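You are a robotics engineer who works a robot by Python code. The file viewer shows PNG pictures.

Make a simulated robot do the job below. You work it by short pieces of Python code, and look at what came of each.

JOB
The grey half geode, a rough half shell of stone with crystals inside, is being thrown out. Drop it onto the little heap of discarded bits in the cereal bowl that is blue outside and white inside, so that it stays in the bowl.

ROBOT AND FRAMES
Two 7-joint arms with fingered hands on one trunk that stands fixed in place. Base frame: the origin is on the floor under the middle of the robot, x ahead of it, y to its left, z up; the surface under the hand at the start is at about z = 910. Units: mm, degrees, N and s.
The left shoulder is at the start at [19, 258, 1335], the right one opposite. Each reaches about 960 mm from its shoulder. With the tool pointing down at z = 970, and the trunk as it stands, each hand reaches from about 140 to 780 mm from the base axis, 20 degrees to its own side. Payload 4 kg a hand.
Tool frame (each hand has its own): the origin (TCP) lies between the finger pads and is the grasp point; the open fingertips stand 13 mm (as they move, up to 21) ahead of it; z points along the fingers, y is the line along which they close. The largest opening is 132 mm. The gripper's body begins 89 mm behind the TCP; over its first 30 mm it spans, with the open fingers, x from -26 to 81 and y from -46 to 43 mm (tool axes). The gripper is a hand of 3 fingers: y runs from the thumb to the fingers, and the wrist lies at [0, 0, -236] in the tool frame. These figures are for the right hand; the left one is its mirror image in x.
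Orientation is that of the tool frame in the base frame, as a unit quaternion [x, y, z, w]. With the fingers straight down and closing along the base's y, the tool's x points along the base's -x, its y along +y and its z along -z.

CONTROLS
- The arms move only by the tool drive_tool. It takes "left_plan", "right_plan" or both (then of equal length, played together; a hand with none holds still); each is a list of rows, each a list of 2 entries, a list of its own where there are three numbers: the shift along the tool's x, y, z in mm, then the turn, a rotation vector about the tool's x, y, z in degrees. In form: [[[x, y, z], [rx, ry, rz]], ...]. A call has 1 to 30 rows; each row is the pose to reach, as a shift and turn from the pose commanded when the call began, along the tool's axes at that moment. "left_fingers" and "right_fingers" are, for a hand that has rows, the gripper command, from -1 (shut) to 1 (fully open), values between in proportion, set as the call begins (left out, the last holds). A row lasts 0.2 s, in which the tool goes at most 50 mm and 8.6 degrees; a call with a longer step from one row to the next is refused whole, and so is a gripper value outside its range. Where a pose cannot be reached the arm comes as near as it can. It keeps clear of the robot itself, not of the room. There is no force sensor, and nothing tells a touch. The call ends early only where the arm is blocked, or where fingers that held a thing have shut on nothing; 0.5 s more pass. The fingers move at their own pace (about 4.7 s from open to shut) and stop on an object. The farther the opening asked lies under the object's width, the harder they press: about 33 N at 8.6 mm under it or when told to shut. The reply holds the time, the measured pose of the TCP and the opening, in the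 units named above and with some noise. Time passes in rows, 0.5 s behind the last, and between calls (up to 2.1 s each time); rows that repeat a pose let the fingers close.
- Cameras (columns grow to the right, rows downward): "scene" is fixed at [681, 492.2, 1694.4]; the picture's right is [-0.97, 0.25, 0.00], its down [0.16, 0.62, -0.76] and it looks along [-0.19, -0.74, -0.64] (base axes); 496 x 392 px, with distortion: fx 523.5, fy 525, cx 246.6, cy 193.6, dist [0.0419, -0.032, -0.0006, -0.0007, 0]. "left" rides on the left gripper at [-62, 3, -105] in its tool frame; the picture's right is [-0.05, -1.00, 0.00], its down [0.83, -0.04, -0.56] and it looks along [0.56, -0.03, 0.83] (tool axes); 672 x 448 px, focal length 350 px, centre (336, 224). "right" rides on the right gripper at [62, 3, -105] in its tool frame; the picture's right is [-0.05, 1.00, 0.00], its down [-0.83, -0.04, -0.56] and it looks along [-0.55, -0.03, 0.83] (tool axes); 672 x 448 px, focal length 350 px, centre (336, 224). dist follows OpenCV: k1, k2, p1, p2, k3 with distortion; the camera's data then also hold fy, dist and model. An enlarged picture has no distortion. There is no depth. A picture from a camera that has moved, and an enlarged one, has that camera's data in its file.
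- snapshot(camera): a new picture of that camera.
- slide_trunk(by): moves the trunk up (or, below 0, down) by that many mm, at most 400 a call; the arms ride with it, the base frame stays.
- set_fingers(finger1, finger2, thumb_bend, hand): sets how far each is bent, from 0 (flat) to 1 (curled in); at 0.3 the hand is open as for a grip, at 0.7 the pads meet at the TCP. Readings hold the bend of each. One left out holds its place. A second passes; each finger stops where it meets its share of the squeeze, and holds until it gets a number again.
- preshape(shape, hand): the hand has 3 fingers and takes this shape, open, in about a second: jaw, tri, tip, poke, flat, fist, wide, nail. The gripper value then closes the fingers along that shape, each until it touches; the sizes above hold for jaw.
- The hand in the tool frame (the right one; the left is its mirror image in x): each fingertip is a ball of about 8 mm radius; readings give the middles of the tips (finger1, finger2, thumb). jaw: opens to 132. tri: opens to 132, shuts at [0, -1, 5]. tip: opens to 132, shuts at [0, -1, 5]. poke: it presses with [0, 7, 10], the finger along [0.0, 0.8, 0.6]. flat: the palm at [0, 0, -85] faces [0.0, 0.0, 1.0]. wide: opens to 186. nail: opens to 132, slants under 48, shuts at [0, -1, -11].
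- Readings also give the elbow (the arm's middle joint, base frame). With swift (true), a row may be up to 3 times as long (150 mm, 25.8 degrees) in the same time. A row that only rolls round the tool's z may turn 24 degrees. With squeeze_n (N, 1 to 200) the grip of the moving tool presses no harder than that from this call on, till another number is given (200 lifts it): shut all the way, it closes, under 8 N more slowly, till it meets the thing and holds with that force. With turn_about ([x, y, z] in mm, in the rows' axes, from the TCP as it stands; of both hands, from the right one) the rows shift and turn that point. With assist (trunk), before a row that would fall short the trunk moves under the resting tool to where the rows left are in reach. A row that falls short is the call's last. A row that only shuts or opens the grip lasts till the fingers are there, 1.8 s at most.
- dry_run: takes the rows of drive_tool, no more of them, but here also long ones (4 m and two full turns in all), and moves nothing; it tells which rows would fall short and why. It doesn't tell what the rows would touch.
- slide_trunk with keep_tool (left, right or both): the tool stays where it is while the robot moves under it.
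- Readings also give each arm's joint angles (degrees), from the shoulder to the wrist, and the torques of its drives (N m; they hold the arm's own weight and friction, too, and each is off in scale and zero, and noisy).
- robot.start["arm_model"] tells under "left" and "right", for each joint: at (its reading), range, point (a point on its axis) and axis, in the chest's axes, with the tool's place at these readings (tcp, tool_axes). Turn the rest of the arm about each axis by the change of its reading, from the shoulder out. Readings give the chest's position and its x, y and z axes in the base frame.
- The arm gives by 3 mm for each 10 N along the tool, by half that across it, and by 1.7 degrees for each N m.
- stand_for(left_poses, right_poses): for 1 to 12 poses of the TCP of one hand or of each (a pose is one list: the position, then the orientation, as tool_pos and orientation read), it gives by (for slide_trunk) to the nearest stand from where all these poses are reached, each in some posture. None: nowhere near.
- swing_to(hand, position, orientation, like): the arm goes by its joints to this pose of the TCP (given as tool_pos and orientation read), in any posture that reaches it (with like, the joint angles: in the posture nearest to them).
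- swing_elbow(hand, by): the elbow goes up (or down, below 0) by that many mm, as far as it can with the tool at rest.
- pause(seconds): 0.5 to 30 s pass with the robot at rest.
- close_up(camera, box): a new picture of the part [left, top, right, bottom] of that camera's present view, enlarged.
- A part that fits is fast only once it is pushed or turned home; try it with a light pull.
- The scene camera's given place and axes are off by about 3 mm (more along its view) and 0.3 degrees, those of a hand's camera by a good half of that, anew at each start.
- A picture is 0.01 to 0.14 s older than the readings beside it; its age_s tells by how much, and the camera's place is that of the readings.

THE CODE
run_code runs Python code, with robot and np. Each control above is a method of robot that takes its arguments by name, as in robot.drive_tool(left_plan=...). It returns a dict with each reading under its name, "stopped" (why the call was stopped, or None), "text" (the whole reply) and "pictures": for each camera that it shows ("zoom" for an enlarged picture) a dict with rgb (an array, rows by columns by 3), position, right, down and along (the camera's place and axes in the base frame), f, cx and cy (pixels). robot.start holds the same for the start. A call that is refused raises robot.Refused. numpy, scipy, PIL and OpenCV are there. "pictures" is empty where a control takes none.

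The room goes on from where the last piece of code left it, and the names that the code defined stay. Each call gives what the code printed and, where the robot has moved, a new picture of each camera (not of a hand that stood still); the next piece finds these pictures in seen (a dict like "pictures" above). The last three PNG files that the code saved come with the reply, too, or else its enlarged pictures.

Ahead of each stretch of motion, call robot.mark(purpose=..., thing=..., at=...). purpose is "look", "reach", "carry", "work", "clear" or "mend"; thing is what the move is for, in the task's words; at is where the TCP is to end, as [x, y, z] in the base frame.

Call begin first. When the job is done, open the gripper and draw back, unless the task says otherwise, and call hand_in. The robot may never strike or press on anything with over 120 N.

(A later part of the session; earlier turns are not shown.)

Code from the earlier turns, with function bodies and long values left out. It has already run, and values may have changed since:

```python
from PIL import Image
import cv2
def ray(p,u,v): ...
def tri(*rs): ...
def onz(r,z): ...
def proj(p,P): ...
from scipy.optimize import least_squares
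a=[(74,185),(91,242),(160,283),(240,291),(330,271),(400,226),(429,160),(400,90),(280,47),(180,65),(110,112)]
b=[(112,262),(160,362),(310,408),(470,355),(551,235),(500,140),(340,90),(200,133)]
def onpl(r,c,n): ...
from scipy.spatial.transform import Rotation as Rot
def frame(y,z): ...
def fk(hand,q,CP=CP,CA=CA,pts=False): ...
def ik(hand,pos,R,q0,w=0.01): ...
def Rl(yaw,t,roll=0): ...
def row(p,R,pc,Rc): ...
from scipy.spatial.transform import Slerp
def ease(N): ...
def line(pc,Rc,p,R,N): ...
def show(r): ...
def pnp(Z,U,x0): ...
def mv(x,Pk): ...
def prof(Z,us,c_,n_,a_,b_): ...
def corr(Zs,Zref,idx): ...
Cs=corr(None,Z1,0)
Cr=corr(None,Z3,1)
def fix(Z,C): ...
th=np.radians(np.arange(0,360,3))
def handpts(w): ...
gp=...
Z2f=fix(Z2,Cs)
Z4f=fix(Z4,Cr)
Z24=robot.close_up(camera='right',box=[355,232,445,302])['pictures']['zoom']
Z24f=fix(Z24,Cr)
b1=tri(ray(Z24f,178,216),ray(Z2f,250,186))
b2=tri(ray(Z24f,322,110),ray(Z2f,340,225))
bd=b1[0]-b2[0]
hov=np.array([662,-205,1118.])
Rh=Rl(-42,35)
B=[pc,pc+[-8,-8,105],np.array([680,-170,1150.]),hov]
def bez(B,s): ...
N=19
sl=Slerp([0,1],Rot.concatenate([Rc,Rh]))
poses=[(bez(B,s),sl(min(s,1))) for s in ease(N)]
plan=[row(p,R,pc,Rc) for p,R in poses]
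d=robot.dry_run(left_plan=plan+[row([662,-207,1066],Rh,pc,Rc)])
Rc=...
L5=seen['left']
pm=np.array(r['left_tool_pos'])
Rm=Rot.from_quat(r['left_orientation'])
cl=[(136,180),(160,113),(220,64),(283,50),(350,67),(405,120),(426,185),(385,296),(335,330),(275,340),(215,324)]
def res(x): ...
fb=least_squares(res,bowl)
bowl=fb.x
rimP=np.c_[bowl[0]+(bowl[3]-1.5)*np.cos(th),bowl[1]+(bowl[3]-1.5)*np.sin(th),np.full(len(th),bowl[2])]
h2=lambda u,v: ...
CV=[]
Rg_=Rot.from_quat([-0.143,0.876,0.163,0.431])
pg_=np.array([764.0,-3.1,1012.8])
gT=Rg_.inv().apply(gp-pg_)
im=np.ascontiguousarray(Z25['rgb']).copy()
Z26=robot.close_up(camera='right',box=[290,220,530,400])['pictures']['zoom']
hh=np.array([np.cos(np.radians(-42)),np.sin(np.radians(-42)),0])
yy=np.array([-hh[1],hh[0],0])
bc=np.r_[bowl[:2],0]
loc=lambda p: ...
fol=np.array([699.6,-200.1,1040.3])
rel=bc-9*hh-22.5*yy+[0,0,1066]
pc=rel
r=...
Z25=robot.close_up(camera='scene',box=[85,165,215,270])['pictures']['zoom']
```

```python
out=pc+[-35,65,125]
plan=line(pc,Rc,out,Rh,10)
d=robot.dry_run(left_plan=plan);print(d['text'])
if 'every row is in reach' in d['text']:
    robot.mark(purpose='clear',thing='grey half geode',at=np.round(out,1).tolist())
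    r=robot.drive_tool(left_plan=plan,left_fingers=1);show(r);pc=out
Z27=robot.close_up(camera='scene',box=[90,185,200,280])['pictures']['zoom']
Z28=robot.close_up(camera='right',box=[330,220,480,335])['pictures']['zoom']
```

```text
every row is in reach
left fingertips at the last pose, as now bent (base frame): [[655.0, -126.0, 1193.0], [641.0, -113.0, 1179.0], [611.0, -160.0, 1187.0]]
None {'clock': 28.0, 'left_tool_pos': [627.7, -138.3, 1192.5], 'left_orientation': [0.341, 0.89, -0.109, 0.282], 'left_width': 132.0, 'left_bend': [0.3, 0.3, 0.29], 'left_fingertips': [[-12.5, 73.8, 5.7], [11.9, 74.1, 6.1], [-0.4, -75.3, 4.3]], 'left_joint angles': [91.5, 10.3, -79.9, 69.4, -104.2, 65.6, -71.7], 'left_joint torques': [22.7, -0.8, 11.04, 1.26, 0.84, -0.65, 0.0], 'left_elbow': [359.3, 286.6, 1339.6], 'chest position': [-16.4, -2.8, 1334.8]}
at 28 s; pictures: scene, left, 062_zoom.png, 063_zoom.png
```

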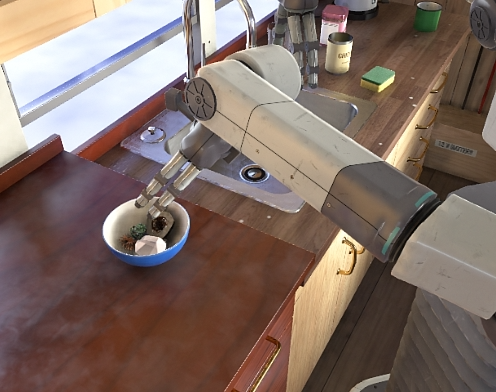

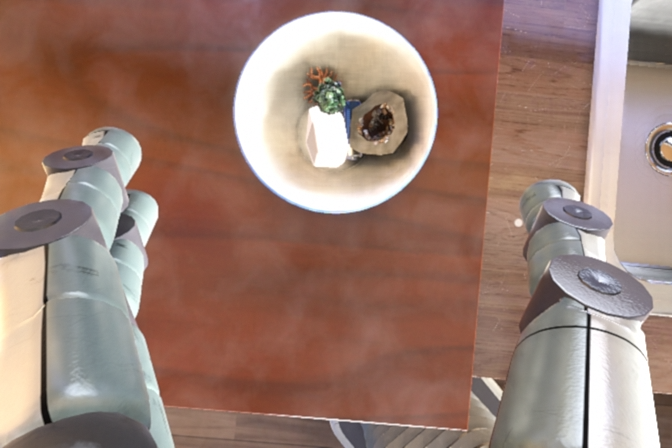

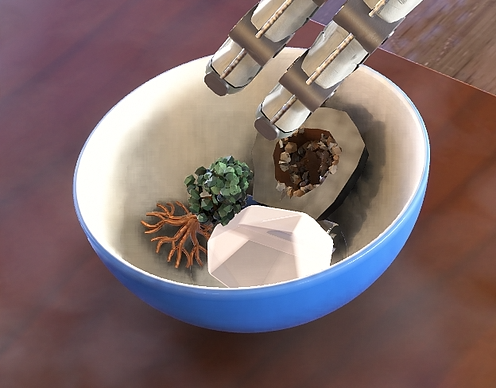

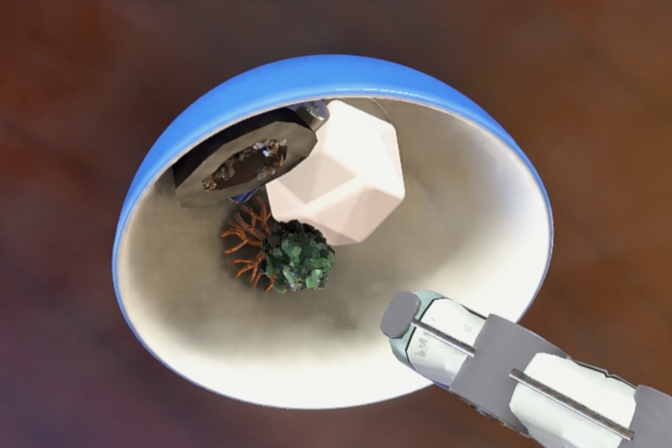

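Request:
hand_in()

```text
Handed in.
```

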